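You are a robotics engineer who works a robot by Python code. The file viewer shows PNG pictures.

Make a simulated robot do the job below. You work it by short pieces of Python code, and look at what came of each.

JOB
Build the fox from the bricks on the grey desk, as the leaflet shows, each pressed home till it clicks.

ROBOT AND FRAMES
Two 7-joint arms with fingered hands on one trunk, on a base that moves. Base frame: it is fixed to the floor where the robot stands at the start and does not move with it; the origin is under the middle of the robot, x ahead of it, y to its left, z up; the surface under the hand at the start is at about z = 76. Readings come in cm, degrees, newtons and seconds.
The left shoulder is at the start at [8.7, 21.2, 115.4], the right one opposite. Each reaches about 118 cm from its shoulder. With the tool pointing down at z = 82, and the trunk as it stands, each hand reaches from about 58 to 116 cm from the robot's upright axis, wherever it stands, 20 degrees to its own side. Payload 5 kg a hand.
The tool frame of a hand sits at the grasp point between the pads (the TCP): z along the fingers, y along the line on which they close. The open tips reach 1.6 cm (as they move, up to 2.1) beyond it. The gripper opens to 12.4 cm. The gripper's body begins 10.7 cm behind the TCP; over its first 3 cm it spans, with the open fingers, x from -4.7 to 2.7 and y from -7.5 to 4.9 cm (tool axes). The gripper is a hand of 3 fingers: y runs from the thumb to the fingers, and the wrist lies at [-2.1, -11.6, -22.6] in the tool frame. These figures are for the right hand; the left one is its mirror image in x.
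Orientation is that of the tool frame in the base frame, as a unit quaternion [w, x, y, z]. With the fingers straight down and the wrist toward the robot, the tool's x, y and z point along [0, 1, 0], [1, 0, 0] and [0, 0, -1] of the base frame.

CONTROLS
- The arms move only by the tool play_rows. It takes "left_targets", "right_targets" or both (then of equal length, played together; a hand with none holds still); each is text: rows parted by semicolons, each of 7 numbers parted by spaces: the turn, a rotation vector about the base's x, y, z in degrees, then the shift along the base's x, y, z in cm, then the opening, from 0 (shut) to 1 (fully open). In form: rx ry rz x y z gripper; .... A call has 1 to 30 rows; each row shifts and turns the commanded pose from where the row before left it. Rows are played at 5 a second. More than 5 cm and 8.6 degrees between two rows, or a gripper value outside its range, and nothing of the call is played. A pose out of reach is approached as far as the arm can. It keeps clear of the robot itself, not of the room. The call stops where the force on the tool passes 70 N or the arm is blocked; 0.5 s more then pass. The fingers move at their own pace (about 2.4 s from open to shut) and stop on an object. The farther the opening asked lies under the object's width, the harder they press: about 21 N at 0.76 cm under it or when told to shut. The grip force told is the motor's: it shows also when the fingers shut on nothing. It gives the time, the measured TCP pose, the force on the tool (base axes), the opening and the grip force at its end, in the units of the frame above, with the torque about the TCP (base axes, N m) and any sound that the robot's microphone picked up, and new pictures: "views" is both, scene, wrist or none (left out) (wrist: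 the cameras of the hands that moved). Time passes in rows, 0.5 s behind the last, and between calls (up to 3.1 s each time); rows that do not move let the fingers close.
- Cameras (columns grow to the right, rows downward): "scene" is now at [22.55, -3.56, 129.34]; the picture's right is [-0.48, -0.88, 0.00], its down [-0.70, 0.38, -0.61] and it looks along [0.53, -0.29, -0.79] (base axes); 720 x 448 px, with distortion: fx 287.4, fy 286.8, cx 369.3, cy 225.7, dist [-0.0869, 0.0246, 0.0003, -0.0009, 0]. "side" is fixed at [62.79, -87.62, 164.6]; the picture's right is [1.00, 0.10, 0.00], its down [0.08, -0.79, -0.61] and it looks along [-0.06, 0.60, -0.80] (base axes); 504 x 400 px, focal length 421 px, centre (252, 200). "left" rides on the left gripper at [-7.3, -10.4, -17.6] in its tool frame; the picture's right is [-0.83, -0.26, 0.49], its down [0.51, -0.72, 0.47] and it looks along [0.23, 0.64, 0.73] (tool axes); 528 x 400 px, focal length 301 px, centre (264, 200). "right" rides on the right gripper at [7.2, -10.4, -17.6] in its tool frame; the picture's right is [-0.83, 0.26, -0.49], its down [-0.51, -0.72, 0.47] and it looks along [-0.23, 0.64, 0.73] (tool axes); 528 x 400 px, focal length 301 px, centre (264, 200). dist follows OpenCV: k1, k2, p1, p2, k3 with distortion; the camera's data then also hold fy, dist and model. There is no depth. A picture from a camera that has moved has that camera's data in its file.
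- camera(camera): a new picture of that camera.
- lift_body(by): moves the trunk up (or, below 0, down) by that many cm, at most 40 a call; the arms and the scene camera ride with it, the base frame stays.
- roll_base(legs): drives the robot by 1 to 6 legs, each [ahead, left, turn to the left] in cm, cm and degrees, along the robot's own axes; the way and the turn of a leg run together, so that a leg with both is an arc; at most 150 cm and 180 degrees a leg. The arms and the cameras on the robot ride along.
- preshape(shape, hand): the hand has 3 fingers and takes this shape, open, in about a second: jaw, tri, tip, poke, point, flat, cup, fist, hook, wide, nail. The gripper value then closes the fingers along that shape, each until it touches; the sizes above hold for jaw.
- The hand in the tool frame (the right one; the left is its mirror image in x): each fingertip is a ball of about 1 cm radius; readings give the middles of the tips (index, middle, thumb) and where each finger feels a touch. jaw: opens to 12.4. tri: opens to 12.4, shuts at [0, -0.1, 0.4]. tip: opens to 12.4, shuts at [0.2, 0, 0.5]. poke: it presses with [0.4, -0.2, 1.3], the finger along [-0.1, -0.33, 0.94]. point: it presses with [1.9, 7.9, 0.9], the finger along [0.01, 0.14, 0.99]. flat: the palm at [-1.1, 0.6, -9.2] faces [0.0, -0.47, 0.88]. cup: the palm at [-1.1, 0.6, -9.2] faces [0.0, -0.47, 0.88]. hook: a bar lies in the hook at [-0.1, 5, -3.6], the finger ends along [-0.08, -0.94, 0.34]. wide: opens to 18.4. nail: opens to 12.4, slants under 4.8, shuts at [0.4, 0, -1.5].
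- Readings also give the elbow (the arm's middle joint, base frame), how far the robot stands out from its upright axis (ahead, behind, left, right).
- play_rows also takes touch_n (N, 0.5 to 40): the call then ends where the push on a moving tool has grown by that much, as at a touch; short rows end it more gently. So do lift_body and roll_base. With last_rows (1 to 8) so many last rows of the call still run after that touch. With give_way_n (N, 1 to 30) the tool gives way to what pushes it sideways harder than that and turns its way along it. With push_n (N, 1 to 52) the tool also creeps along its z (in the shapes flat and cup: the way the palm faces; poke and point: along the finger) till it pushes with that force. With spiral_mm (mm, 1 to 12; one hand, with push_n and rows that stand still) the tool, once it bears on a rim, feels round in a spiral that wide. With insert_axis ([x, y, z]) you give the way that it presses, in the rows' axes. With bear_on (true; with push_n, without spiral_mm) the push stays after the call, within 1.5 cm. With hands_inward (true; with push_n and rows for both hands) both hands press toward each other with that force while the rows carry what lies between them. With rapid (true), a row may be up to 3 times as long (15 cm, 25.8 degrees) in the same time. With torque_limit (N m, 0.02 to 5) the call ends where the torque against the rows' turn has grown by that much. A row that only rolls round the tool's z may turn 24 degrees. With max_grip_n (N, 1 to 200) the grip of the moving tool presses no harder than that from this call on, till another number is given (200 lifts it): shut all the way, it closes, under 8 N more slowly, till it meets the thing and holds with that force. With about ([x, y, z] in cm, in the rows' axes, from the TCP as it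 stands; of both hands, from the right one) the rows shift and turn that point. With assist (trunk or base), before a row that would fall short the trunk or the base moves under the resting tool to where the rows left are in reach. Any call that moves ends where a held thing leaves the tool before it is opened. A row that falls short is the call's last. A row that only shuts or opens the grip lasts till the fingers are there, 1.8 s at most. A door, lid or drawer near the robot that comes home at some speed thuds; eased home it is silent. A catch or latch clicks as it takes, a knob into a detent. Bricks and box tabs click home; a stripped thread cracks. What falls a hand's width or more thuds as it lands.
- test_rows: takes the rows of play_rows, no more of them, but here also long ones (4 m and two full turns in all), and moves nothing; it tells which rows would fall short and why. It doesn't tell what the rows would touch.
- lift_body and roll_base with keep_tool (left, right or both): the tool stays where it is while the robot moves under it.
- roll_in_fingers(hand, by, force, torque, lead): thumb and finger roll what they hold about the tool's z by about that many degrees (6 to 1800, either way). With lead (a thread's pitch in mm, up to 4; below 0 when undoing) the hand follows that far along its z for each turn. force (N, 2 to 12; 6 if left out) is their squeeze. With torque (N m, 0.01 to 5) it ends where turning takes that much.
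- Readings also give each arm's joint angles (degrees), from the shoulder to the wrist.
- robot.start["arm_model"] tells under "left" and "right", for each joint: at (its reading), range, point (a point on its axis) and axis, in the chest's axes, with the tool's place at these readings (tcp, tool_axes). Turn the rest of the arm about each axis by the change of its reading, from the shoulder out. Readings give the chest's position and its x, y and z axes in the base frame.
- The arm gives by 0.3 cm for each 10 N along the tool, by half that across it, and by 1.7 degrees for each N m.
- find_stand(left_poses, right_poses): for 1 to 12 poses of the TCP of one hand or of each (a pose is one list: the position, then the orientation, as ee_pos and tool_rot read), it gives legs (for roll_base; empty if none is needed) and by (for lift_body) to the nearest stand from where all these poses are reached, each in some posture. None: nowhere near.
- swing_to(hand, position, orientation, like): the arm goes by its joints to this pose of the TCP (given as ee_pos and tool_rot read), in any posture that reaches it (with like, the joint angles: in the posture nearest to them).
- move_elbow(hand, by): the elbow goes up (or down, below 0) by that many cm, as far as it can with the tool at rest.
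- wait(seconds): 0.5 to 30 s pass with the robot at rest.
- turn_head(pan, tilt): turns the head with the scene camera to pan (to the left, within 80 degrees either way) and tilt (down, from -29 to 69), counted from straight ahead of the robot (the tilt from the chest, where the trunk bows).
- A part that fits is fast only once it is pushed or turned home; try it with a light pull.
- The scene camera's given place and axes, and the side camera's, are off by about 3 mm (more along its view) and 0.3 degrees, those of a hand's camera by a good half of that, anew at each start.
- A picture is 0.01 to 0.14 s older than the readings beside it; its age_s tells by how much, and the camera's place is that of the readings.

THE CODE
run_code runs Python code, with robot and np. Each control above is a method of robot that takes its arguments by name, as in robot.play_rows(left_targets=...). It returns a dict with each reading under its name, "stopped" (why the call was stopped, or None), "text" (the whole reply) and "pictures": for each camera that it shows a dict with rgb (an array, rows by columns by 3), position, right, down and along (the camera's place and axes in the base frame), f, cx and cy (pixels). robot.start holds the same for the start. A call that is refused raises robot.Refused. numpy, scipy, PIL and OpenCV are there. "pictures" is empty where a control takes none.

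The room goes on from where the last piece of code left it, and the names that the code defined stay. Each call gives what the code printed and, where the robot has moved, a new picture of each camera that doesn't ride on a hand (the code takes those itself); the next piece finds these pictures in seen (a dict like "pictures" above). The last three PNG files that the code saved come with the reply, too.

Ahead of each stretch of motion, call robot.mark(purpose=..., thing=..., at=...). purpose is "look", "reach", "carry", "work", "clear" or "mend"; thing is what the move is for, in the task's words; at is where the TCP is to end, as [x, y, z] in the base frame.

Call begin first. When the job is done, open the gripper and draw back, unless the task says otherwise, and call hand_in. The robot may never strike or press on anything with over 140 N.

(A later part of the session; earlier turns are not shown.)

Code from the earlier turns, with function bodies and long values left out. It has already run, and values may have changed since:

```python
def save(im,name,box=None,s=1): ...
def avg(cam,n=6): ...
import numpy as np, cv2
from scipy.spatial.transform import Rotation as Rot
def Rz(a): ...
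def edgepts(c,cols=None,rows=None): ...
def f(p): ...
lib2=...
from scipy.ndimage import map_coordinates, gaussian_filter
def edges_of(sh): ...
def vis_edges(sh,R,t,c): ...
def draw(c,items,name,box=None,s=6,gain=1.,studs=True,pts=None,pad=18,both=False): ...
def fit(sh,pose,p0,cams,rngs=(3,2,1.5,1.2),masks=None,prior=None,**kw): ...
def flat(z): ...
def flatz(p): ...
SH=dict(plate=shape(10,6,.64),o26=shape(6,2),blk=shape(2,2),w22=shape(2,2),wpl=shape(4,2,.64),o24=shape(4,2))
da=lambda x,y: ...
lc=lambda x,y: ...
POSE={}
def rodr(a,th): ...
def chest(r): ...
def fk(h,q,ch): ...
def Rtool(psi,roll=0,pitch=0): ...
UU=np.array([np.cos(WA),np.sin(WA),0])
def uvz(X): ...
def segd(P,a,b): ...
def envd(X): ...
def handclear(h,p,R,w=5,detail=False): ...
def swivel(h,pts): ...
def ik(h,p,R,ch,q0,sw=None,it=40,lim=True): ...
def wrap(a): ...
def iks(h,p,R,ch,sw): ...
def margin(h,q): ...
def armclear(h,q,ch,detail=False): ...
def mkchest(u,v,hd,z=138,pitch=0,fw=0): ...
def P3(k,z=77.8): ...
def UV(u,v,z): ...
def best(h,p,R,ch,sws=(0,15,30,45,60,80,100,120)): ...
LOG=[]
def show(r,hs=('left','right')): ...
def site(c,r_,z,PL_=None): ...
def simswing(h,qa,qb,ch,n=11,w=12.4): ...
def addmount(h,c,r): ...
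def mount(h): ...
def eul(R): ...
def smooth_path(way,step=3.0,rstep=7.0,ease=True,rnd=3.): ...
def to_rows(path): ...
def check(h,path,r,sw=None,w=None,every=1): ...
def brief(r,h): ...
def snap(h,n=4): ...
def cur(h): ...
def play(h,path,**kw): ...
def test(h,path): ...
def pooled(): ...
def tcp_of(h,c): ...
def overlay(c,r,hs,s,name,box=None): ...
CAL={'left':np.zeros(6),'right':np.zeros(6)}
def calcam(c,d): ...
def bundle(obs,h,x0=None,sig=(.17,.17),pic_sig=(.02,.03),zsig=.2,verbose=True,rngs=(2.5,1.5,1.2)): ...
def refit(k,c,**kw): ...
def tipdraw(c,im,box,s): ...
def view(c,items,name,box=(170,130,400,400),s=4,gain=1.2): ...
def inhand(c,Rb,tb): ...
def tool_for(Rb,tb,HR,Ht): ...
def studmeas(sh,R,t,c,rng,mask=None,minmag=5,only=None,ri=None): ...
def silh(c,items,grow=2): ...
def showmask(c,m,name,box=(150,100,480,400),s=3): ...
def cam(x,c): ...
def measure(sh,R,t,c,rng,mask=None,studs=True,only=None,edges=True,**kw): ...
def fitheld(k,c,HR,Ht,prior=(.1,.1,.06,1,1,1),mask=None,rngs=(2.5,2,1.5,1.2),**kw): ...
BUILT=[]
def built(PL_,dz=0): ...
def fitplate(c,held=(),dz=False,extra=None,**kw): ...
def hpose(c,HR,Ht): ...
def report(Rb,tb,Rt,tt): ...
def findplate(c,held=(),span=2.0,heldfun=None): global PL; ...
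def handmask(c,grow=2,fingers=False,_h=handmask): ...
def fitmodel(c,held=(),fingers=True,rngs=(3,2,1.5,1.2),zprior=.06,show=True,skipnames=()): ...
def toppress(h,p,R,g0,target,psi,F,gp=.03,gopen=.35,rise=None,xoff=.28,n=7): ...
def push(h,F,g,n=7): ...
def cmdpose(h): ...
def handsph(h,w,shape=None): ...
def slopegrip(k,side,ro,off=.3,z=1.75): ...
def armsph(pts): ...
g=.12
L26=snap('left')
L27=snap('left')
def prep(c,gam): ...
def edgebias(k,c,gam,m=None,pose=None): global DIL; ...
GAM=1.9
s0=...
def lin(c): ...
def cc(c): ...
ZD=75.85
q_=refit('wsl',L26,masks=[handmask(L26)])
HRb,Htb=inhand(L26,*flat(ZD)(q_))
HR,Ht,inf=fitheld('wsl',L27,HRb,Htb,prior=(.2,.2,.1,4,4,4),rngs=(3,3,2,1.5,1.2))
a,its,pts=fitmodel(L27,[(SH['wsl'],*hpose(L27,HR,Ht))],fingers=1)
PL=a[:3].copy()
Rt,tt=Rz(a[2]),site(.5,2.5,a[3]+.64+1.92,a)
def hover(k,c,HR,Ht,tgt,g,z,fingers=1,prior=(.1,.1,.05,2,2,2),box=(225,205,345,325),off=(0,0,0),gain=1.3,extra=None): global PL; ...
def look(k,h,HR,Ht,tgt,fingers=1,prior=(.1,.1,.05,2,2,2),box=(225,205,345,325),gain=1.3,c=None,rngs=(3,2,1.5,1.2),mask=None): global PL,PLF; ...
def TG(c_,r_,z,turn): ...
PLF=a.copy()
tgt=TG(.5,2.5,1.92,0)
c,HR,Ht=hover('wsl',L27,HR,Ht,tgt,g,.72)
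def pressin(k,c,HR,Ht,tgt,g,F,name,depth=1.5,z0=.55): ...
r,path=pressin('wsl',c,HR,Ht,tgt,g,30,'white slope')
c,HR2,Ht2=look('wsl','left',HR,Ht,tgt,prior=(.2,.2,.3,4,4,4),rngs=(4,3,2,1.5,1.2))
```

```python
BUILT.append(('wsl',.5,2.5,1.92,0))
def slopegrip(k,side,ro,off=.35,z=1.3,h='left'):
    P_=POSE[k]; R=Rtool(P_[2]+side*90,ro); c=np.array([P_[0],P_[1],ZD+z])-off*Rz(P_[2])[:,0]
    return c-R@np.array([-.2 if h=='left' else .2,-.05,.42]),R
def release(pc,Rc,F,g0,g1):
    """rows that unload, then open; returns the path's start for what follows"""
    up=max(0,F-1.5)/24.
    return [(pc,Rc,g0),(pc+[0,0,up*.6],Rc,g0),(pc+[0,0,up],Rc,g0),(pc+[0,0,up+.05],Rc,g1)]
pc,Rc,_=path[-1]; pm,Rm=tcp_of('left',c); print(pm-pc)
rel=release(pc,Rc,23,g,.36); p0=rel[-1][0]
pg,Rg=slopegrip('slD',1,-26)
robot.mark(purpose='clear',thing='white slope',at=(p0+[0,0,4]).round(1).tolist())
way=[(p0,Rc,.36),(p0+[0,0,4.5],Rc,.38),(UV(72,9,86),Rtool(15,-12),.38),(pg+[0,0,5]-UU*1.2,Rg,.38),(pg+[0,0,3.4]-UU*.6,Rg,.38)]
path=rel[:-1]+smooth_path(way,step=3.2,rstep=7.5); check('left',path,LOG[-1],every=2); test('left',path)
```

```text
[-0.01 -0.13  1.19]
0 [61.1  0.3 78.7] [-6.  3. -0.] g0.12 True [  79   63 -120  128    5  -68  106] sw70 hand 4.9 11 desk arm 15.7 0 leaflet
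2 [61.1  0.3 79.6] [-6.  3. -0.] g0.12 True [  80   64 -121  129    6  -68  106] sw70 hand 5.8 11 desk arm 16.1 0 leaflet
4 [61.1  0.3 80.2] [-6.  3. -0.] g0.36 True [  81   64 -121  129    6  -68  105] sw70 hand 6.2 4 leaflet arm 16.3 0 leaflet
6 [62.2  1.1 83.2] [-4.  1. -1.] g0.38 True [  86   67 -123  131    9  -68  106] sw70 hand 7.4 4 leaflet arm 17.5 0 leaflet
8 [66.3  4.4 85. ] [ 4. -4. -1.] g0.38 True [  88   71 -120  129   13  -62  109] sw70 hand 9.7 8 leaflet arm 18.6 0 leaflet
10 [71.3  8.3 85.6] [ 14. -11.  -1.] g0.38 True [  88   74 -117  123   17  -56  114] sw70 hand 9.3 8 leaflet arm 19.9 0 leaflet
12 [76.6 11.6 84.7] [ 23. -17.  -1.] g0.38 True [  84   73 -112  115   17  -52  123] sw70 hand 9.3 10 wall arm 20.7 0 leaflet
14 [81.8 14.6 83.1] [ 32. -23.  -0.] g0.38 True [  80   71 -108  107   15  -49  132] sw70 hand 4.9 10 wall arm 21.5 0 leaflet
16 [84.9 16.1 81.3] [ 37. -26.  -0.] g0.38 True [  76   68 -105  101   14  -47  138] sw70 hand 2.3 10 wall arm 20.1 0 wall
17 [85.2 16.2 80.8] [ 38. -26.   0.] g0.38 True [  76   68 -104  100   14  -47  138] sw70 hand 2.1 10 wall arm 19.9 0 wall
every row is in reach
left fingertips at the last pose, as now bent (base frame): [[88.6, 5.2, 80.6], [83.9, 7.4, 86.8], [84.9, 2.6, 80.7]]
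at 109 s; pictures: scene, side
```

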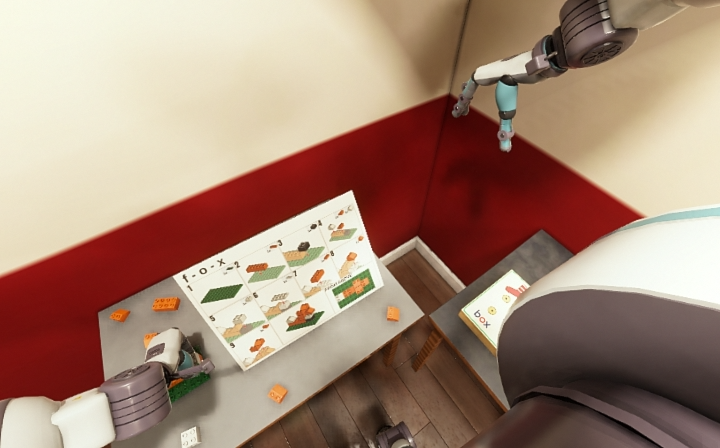

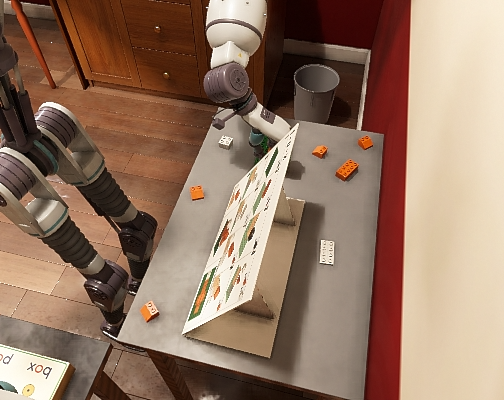

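```python
def release(pc,Rc,up,g0,g1):
    return [(pc,Rc,g0),(pc+[0,0,up*.55],Rc,g0),(pc+[0,0,up],Rc,g0),(pc+[0,0,up],Rc,g1)]
rel=release(pc,Rc,1.15,g,.36); p0=rel[-1][0]
r=play('left',rel)
robot.mark(purpose='reach',thing='orange slope (back)',at=pg.round(1).tolist())
way=[(p0,Rc,.36),(p0+[0,0,5.5],Rc,.38),(UV(72,9,86),Rtool(15,-12),.38),(pg+[0,0,5]-UU*1.2,Rg,.38),(pg+[0,0,3.4]-UU*.6,Rg,.38)]
path=smooth_path(way,step=3.2,rstep=7.5); r=play('left',path)
c=snap('left'); p,R=tcp_of('left',c); print(p,path[-1][0],eul(R))
q_=refit('slD',c,masks=[handmask(c,fingers=1)])
view(c,[(SH['slD'],*flat(ZD)(q_))],'b.png',box=(200,170,360,360),s=5)
overlay(avg('side'),LOG[-1],['left'],6,'a.png',(280,20,440,200))
```

```text
t 111.0 stopped None | p [60.47 -8.3  79.96] eul [-5.85  2.79 -0.67] F [-0.5, 0.4, 0.0] T [-0.02, -0.03, -0.01] w 4.61 gf 0.1
   q [  80.1   64.2 -120.8  129.5    5.5  -68.5  105.4] sw 70 tips [[-0.09, 3.27, 0.56], [1.26, -0.49, -5.76], [0.01, -3.33, 0.34]] hand 6.2 4 leaflet arm 16.3 0 leaflet
   >> left joints allow a turn about the tool's z of: [60.0, -90.0]
t 114.3 stopped None | p [86.68  4.22 81.02] eul [ 37.74 -26.05   0.1 ] F [0.9, -0.6, 0.0] T [-0.05, -0.04, 0.04] w 4.72 gf 0.0
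   q [  79.3   67.3 -109.1  100.5   14.   -46.7  140.1] sw 68 tips [[-0.14, 3.31, 0.5], [1.3, -0.41, -5.72], [-0.06, -3.38, 0.33]] hand 2.1 10 wall arm 19.8 0 wall
   >> left joints allow a turn about the tool's z of: [50.0, -90.0]
[86.62  4.17 80.92] [86.64  4.1  80.84] [ 37.68 -25.98   0.08]
slD [ 87.63   3.31 -52.14] was [ 87.63   3.42 -52.49] 76 0.11 [0.01 0.01 0.32]
at 114 s; pictures: scene, side, b.png, a.png
```

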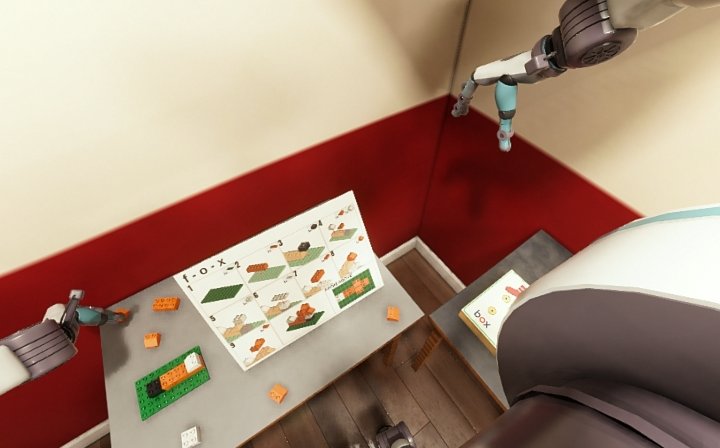

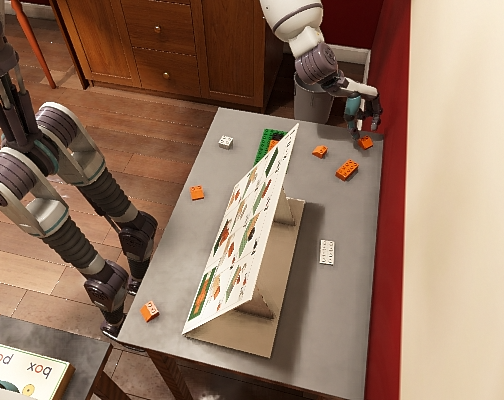

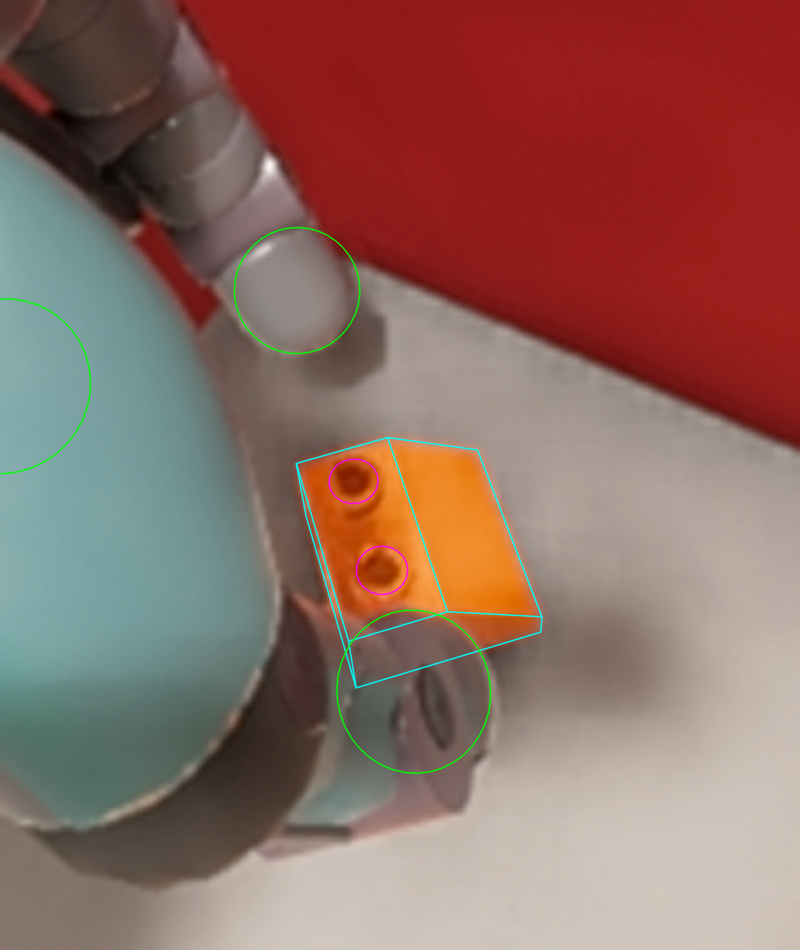

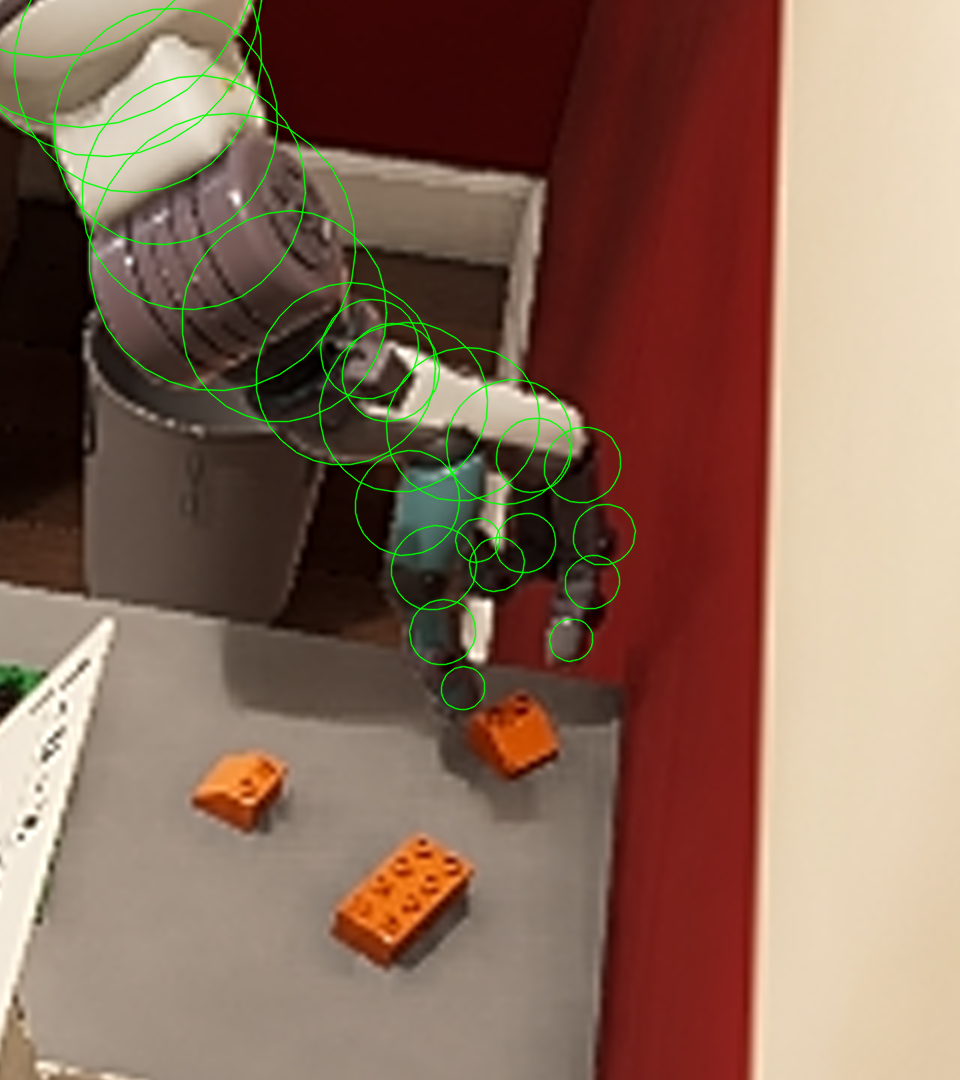

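```python
POSE['slD']=q_; pg,Rg=slopegrip('slD',1,-26); print(handclear('left',pg,Rg,4.6,True))
path=[(p,R,.38),(pg+[0,0,2.7]-UU*.15,Rg,.38),(pg+[0,0,1.4],Rg,.37),(pg+[0,0,.4],Rg,.37),(pg,Rg,.36),(pg,Rg,g)]
r=play('left',path)
c=snap('left'); p,R=tcp_of('left',c); print(p,pg,eul(R)); cpick=c
q_=refit('slD',c,masks=[handmask(c)],rngs=(4,3,2,1.5,1.2)); HR,Ht=inhand(c,*flat(ZD)(q_)); print(Ht)
fitheld('slD',c,HR,Ht,prior=(.2,.2,.2,2,2,2))
view(c,[(SH['slD'],*flat(ZD)(q_))],'b.png',box=(210,190,330,330),s=8,gain=1.2)
```

```text
(np.float64(1.5), 10, 'wall')
t 116.8 stopped None | p [87.21  3.76 77.56] eul [ 37.74 -26.05   0.1 ] F [-0.6, -0.8, 3.1] T [-0.03, 0.08, 0.02] w 2.9 gf 21.7
   q [  75.8   64.6 -108.1   96.3   11.6  -45.2  142.5] sw 67 tips [[-0.19, 2.0, 0.4], [1.26, -0.4, -6.34], [-0.03, -2.52, 0.29]] hand 1.7 10 wall arm 18.0 0 desk
   >> left_touch: [[-0.22, 1.4, 0.51], -, [-0.06, -1.87, 0.33]]
   >> left joints allow a turn about the tool's z of: [50.0, -100.0]
[87.09  4.02 77.59] [87.23  3.91 77.44] [ 37.79 -26.03   0.04]
slD [ 87.49   3.29 -52.68] was [ 87.63   3.31 -52.14] 90 0.14 [0.01 0.01 0.29]
[ 0.03 -0.13  1.92]
held slD moved by [-0.01, -0.028, 0.059, 0.213, -0.923, -0.208] 84 0.07 sd [0.01 0.04 0.08 0.57 0.43 0.35]
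at 117 s; pictures: scene, side, b.png
```

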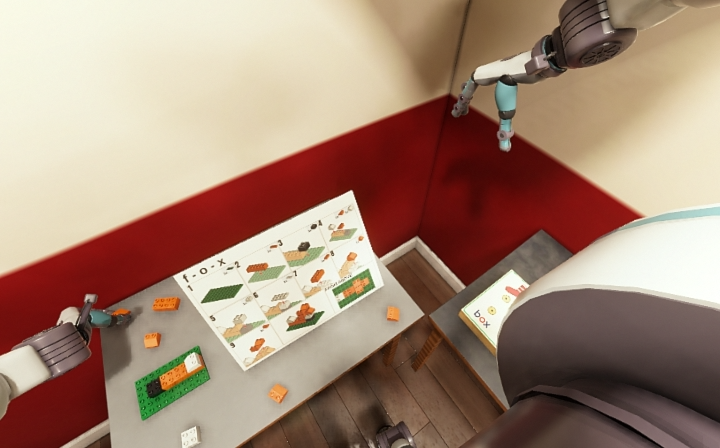

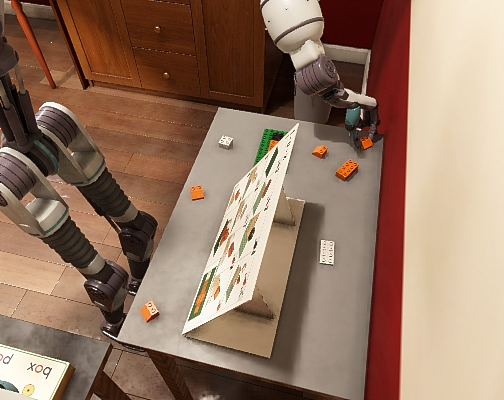

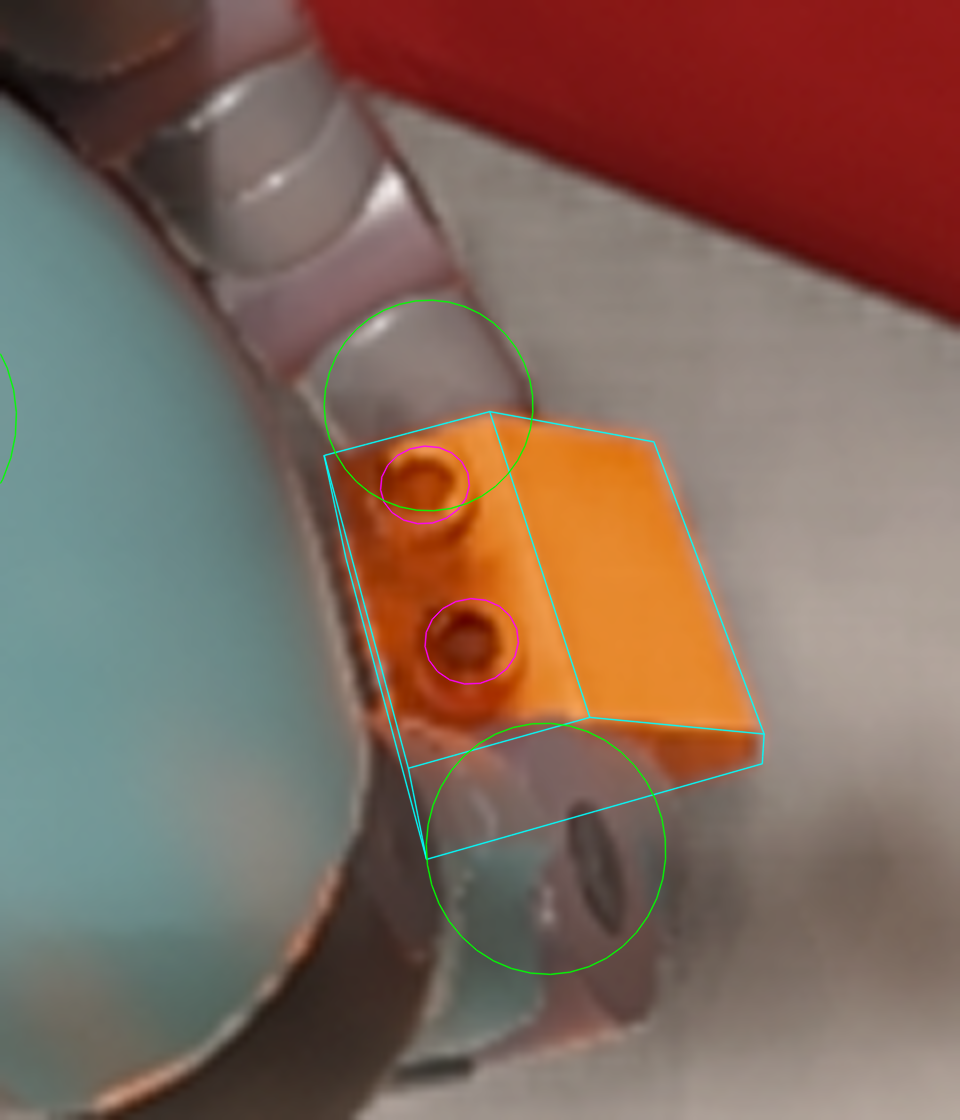

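```python
tgt=TG(4.5,2.5,1.92,180); Rt,tt=tgt(np.r_[PL,ZD]); pF,RF=tool_for(Rt,tt,HR,Ht); print(uvz(pF),eul(RF))
robot.mark(purpose='carry',thing='orange slope (back)',at=pF.round(1).tolist())
way=[(p,R,g),(p+[0,0,4]-UU*.7,R,g),(UV(72,11,84.5),Rtool(12,-26),g),(pF+[0,0,4.0],RF,g),(pF+[0,0,2.0],RF,g)]
path=smooth_path(way,step=3.2,rstep=7.5); check('left',path,LOG[-1],every=3); r=play('left',path)
c,HR,Ht=look('slD','left',HR,Ht,tgt,prior=(.2,.2,.08,4,4,4),rngs=(4,3,2,1.5,1.2),gain=1.1)
```

```text
[61.09  7.65 80.15] [ -6.22 -26.03   0.04]
0 [85.7 16.2 77.6] [ 38. -26.   0.] g0.12 True [  76   65 -108   96   11  -45  143] sw67 hand 2.0 10 wall arm 18.1 0 desk
3 [83.7 15.6 81. ] [ 35. -26.   0.] g0.12 True [  80   69 -111  102   12  -45  140] sw67 hand 3.7 10 wall arm 21.3 0 wall
6 [75.6 12.5 83.7] [ 19. -26.   0.] g0.12 True [  77   77 -108  113    7  -38  130] sw67 hand 9.9 11 desk arm 24.0 0 desk
9 [66.8  9.4 84.3] [  3. -26.   0.] g0.12 True [ 48  84 -82 121   5 -28 115] sw67 hand 10.6 11 desk arm 24.6 0 desk
12 [61.2  7.7 82.6] [ -6. -26.   0.] g0.12 True [  6  83 -42 123   5 -22 103] sw67 hand 8.8 11 desk arm 22.9 0 desk
13 [61.1  7.7 82.1] [ -6. -26.   0.] g0.12 True [  7  83 -43 122   5 -22 104] sw67 hand 8.4 11 desk arm 22.4 0 desk
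t 119.9 stopped None | p [61.76 -1.22 82.19] eul [ -6.08 -25.93  -0.32] F [0.1, 0.3, -0.2] T [-0.01, 0.01, -0.01] w 2.53 gf 9.7
   q [  70.8   84.3 -111.6  122.2  -10.9  -22.9  123.7] sw 59 tips [[-0.19, 2.19, 0.57], [1.28, -0.21, -7.05], [-0.03, -2.52, 0.29]] hand 8.4 11 desk arm 22.5 0 desk
   >> left_touch: [[-0.17, 1.46, 0.49], -, [-0.12, -1.73, 0.3]]
   >> left joints allow a turn about the tool's z of: [10.0, -120.0]
held slD moved by [-0.04, 0.036, -0.041, -1.489, -2.254, -1.237] 72 0.14 sd [0.01 0.03 0.06 0.64 0.67 0.46]
model [61.36 -1.72 82.91 75.79] [(0, 505), (1, 59), (3, 95)] med 0.09 sd [0.   0.   0.02 0.01]
brick off target (along fox, across, up): [-0.169, -0.103, 1.9] turn [1.27, 2.08, -0.78]
at 120 s; pictures: scene, side, a.png
```

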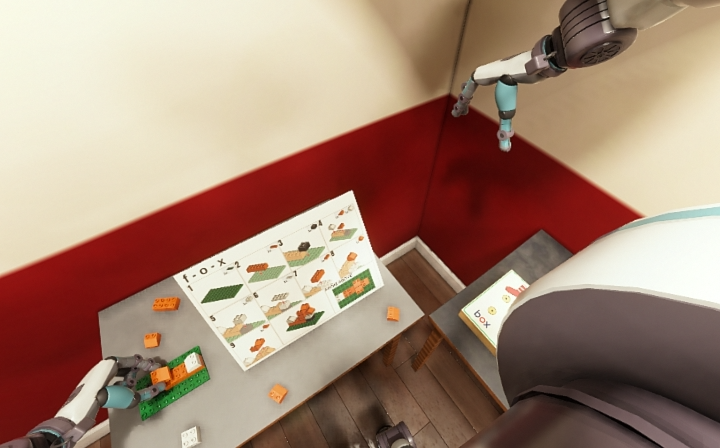

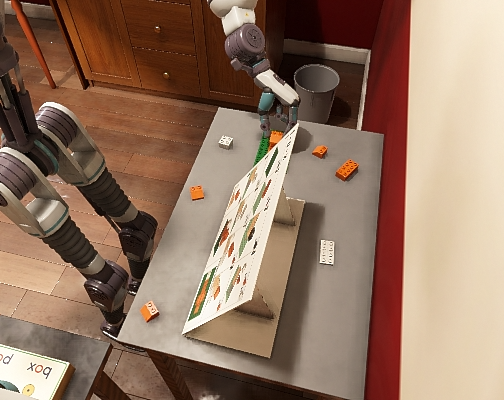

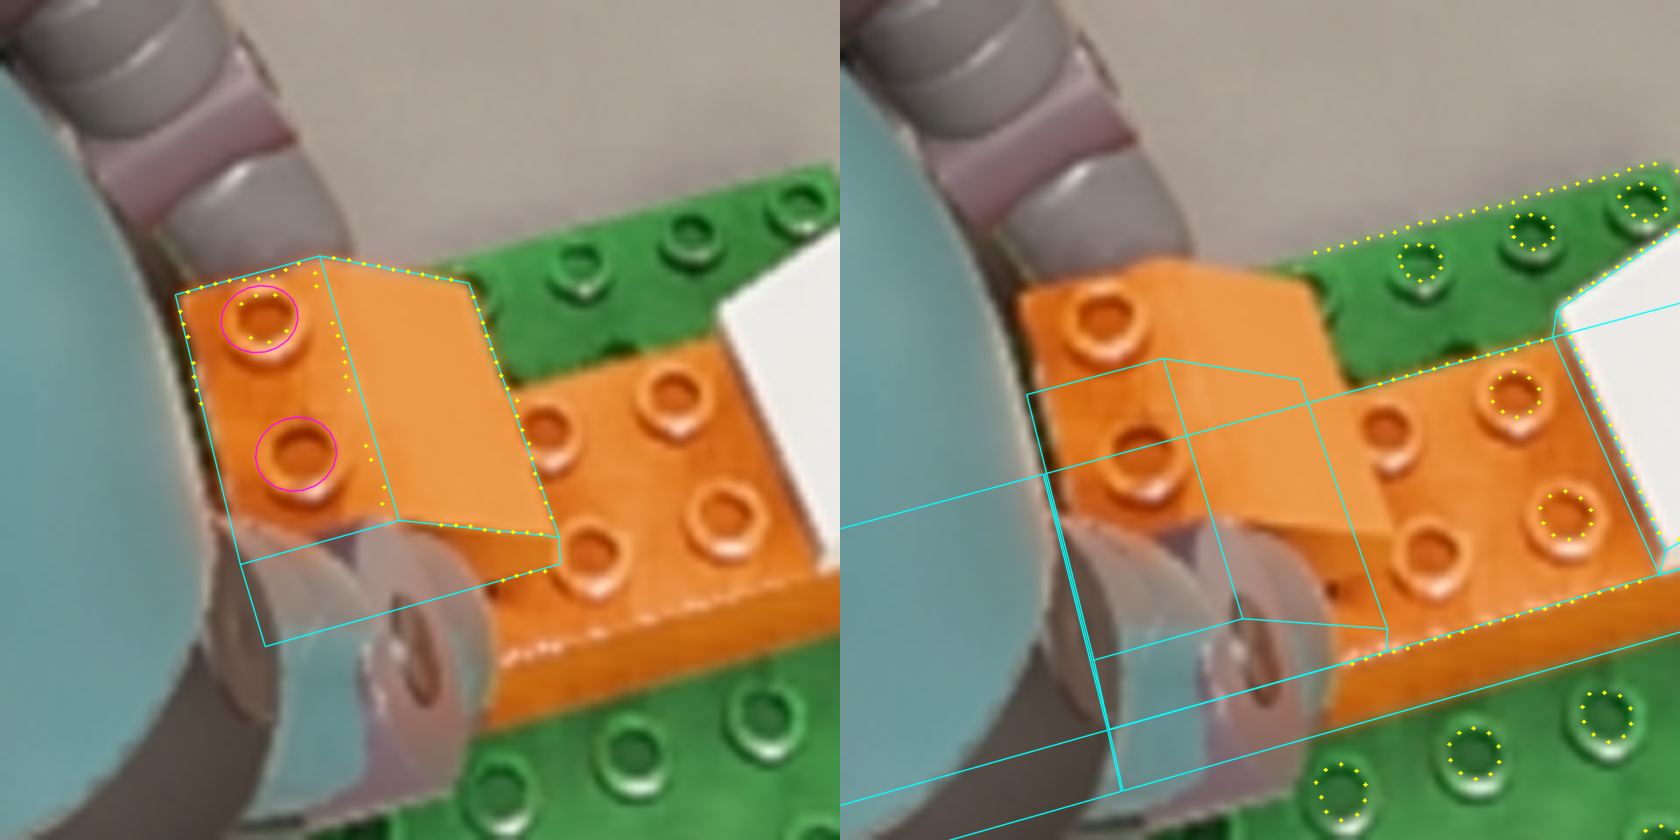

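```python
g=.03
c,HR,Ht=hover('slD',c,HR,Ht,tgt,g,.72,prior=(.15,.15,.06,3,3,3),gain=1.1)
```

```text
t 121.0 stopped None | p [61.54 -0.88 80.89] eul [ -5.49 -23.79  -1.49] F [-0.1, -0.1, 0.3] T [-0.01, -0.05, 0.0] w 2.53 gf 9.7
   q [  74.2   83.2 -116.5  122.4  -15.3  -26.6  126.9] sw 57 tips [[-0.19, 2.19, 0.57], [1.28, -0.21, -7.05], [-0.03, -2.52, 0.29]] hand 7.2 11 desk arm 21.7 0 desk
   >> left_touch: [[-0.23, 1.45, 0.55], -, [-0.03, -1.72, 0.28]]
   >> left joints allow a turn about the tool's z of: [20.0, -110.0]
held slD moved by [0.0, 0.008, -0.011, 0.5, 0.468, 0.326] 75 0.13 sd [0.01 0.03 0.05 0.63 0.64 0.45]
model [61.38 -1.63 82.92 75.77] [(0, 493), (1, 83), (3, 100)] med 0.10 sd [0.   0.   0.02 0.01]
brick off target (along fox, across, up): [0.024, -0.012, 0.735] turn [-0.53, -0.53, 0.31]
at 121 s; pictures: scene, side, a.png
```

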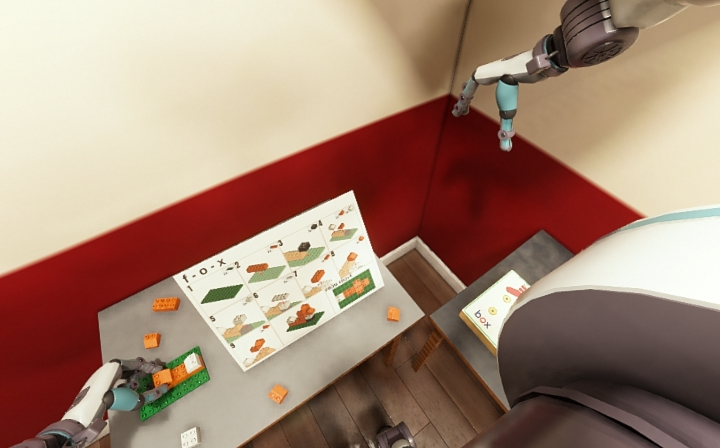

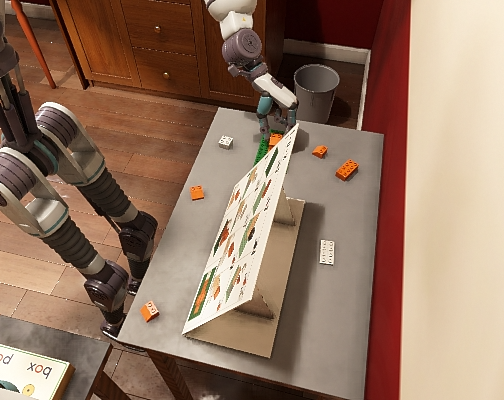

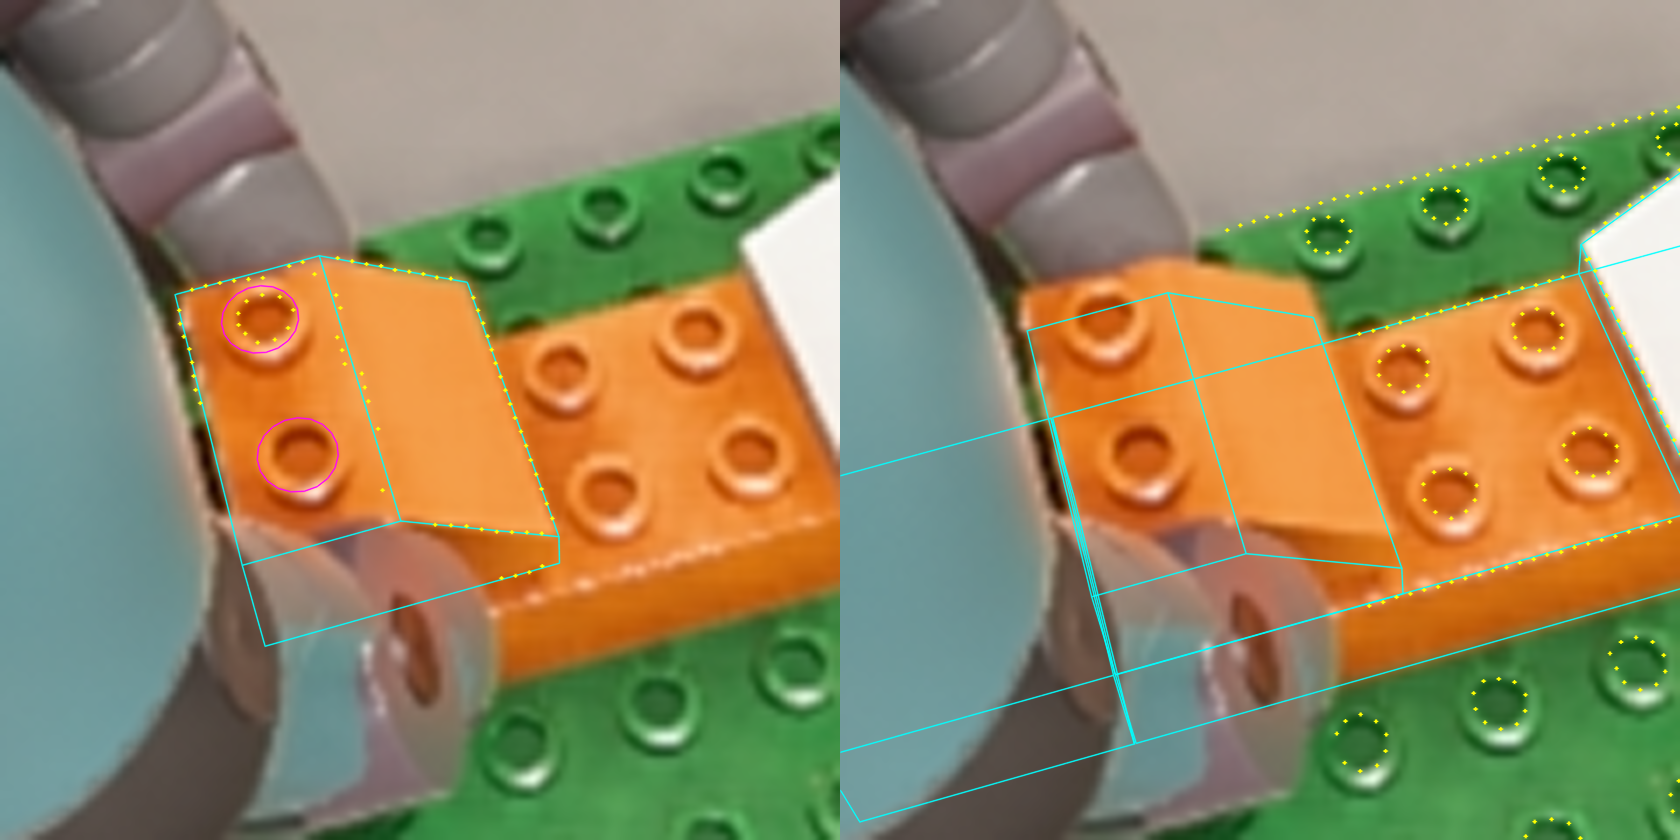

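```python
def pressin(k,c,HR,Ht,tgt,g,F,name,depth=1.5,z0=.55,**kw):
    h=c['hand']; p,R=tcp_of(h,c); Rt,tt=tgt(PLF); pF,RF=tool_for(Rt,tt,HR,Ht)
    d=Rot.from_matrix(RF@R.T).as_rotvec(); d[:2]*=.5; RF=Rot.from_rotvec(d).as_matrix()@R; pF=tt-RF@Ht; print('shift',pF-p)
    robot.mark(purpose='work',thing=name,at=pF.round(1).tolist())
    zs=[z0]+list(np.arange(z0-.15,-depth,-.18))
    path=[(p,R,g)]+[(pF+[0,0,z],RF,g) for z in zs]
    r=play(h,path,touch_n=F,**kw); return r,path
r,path=pressin('slD',c,HR,Ht,tgt,g,24,'orange slope (back)',depth=.8,max_grip_n=200)
c=snap('left'); Rt,tt=tgt(PLF); print(tcp_of('left',c)[0]-path[-1][0])
PLF,its,pts=fitmodel(c,[(SH['slD'],Rt,tt)],fingers=1); PL=PLF[:3].copy(); Rt,tt=tgt(PLF)
c,HR2,Ht2=look('slD','left',*inhand(c,Rt,tt+[0,0,.12]),tgt,prior=(.1,.1,.3,4,4,4),c=c,gain=1.1)
```

```text
shift [-0.   -0.02 -0.74]
t 122.9 stopped None | p [61.71 -0.87 80.11] eul [ -5.81 -24.02  -1.49] F [0.7, 4.0, 12.9] T [-0.05, 0.09, -0.01] w 2.78 gf 20.6
   q [  72.7   82.3 -115.9  121.   -17.4  -25.8  129. ] sw 56 tips [[-0.31, 2.06, 0.42], [1.28, -0.21, -7.05], [-0.17, -2.46, 0.28]] hand 6.5 11 desk arm 20.8 0 desk
   >> left_touch: [[-0.26, 1.49, 0.54], -, [-0.25, -1.69, 0.28]]
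   >> left joints allow a turn about the tool's z of: [20.0, -110.0]
   >> heard: click
[ 0.2  -0.06  0.52]
model [61.55 -1.76 82.92 75.78] [(0, 492), (1, 82), (3, 102)] med 0.11 sd [0.   0.   0.02 0.01]
held slD moved by [-0.006, 0.026, -0.145, 0.772, -1.195, 0.003] 72 0.11 sd [0.01 0.05 0.08 0.67 0.69 0.48]
model [61.55 -1.76 82.92 75.78] [(0, 492), (1, 82), (3, 102)] med 0.11 sd [0.   0.   0.02 0.01]
brick off target (along fox, across, up): [-0.019, -0.042, -0.025] turn [-0.77, 1.2, 0.0]
at 123 s; pictures: scene, side, a.png
```

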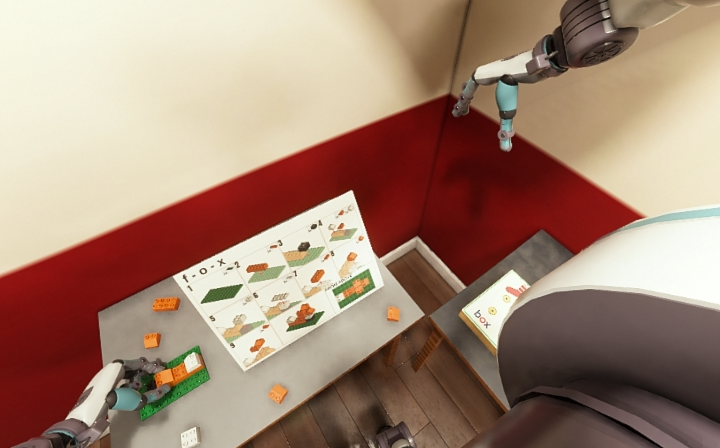

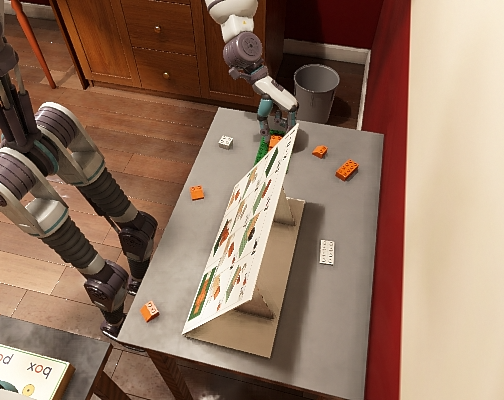

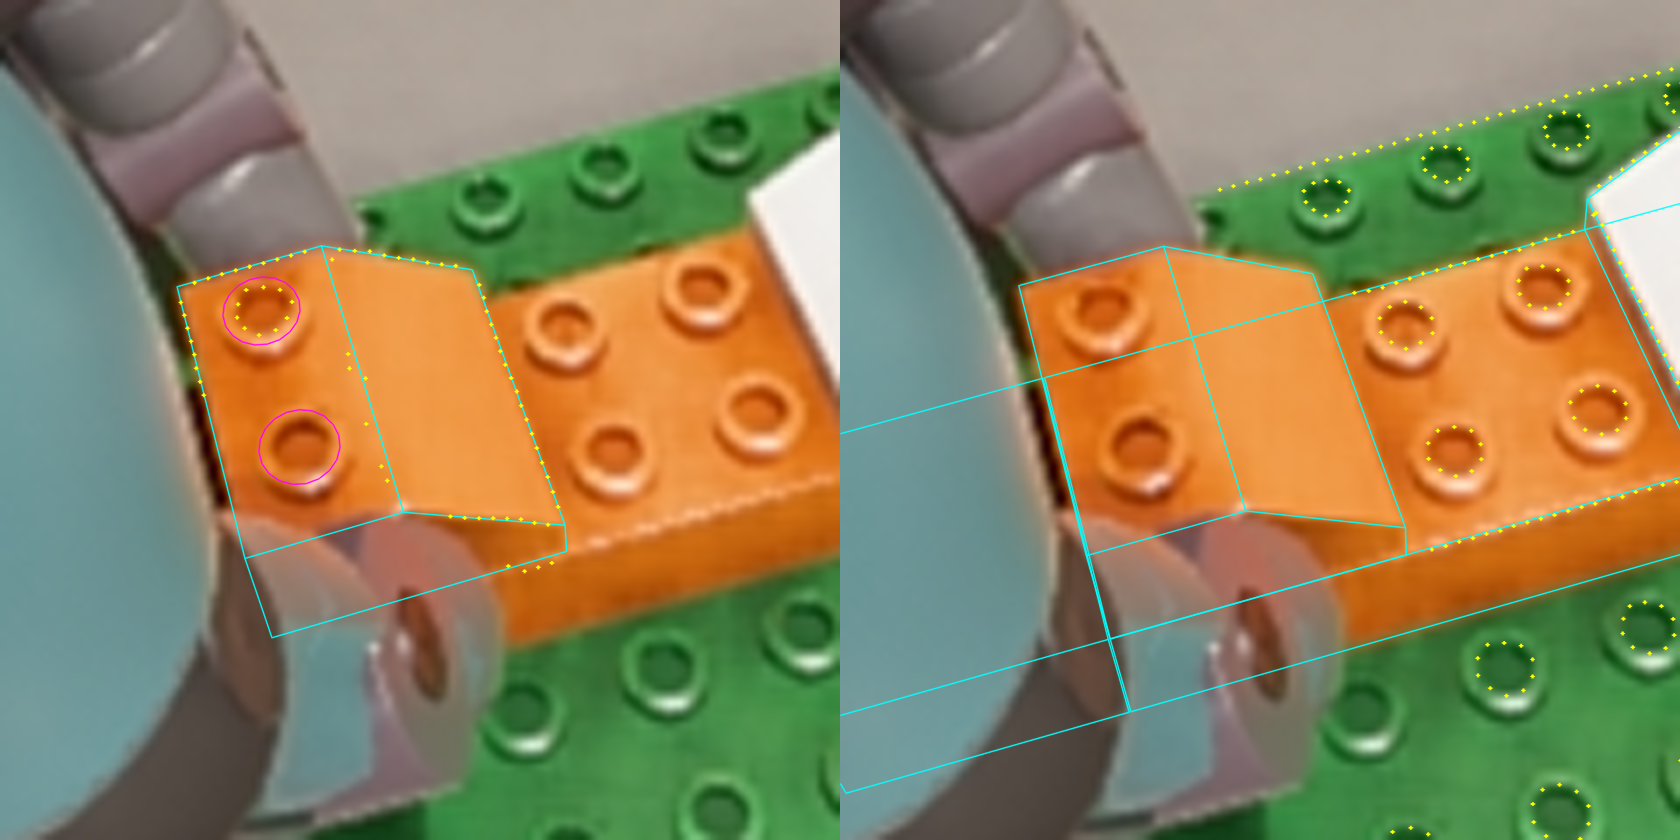

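```python
BUILT.append(('slD',4.5,2.5,1.92,180))
pc,Rc,_=path[-1]; rel=release(pc,Rc,.6,g,.36); p0=rel[-1][0]
def boxgrip(k,psi,ro=0,z=1.3,h='left'):
    P_=POSE[k]; R=Rtool(psi,ro); return np.array([P_[0],P_[1],ZD+z])-R@np.array([-.2 if h=='left' else .2,-.05,.42]),R
pg,Rg=boxgrip('w22',POSE['w22'][2],-5)
way=[(p0,Rc,.36),(p0+[0,0,5],Rc,.38),(pg+[2,0,7],Rg,.39),(pg+[0,0,3.4],Rg,.39)]
path=smooth_path(way,step=3.2,rstep=7.5); check('left',path,LOG[-1],every=2); test('left',rel[:-1]+path+[(pg,Rg,.39)])
```

```text
0 [61.   7.7 80.1] [ -6. -24.  -1.] g0.36 True [  72   83 -115  121  -17  -26  129] sw56 hand 6.4 11 desk arm 20.8 0 desk
2 [60.9  7.7 82. ] [ -6. -24.  -1.] g0.37 True [  85   84 -127  123  -14  -26  127] sw56 hand 8.4 11 desk arm 22.8 0 desk
4 [58.1  7.4 84.7] [ -8. -19.  -1.] g0.38 True [ 101   87 -141  130   -6  -30  114] sw58 hand 11.1 11 desk arm 26.1 0 desk
6 [52.3  6.7 84.6] [-14. -11.  -1.] g0.39 True [ 100   89 -144  137   -6  -39  102] sw57 hand 11.0 11 desk arm 27.2 0 desk
8 [47.8  6.2 82.6] [-17.  -5.  -0.] g0.39 True [  1  87 -50 139 -10 -46  96] sw56 hand 8.8 11 desk arm 25.9 0 desk
10 [46.6  6.1 81. ] [-17.  -5.   0.] g0.39 True [ -7  85 -44 138 -12 -46  95] sw56 hand 7.2 11 desk arm 24.5 0 desk
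every row is in reach
left fingertips at the last pose, as now bent (base frame): [[49.1, -1.6, 77.1], [47.5, 1.2, 84.6], [44.7, -0.1, 77.3]]
at 123 s; pictures: scene, side
```

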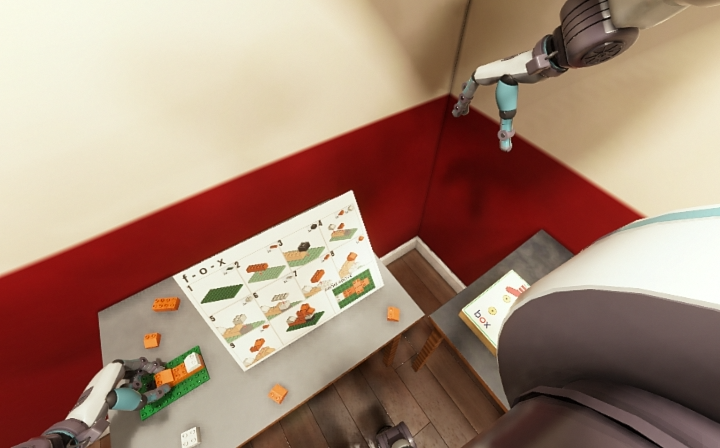

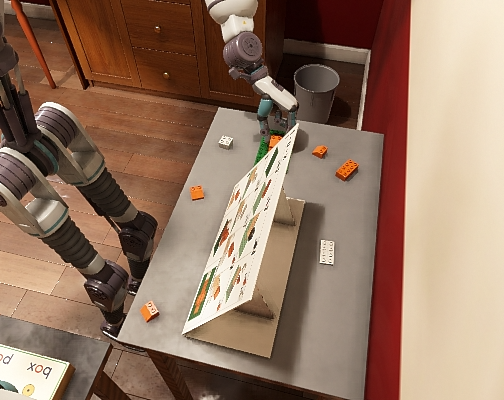

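```python
robot.mark(purpose='clear',thing='orange slope (back)',at=(p0+[0,0,4]).round(1).tolist())
r=play('left',rel)
robot.mark(purpose='reach',thing='white 2x2 brick',at=pg.round(1).tolist())
r=play('left',path)
c=snap('left'); p,R=tcp_of('left',c); print(p,path[-1][0],eul(R))
q_=refit('w22',c,masks=[handmask(c,fingers=1)],rngs=(5,4,3,2,1.5,1.2))
view(c,[(SH['w22'],*flat(ZD)(q_))],'b.png',box=(200,170,360,360),s=5,gain=.8)
```

```text
t 124.7 stopped None | p [61.76 -0.9  80.13] eul [ -5.83 -23.95  -1.4 ] F [-0.4, 1.2, -0.2] T [0.01, -0.02, -0.02] w 4.42 gf 0.0
   q [  72.8   82.5 -115.8  121.4  -16.8  -26.1  128.4] sw 57 tips [[-0.08, 3.27, 0.47], [1.21, -0.35, -5.9], [0.03, -3.3, 0.31]] hand 6.5 11 desk arm 20.9 0 desk
   >> left joints allow a turn about the tool's z of: [20.0, -110.0]
t 127.1 stopped None | p [47.28 -0.7  80.99] eul [-16.92  -5.32  -0.05] F [-0.4, -0.1, -0.7] T [-0.05, 0.0, -0.01] w 4.65 gf 0.2
   q [  66.4   85.6 -120.   138.2  -16.3  -47.6  103.1] sw 50 tips [[-0.12, 3.31, 0.48], [1.18, -0.34, -5.71], [0.01, -3.54, 0.29]] hand 7.3 11 desk arm 24.5 0 desk
   >> left joints allow a turn about the tool's z of: [40.0, -100.0]
[47.12 -0.59 81.04] [47.02 -0.54 80.95] [-16.88  -5.26  -0.06]
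w22 [ 46.9   -0.61 -16.55] was [ 46.9   -0.75 -17.  ] 101 0.1 [0.01 0.01 0.29]
at 127 s; pictures: scene, side, b.png
```

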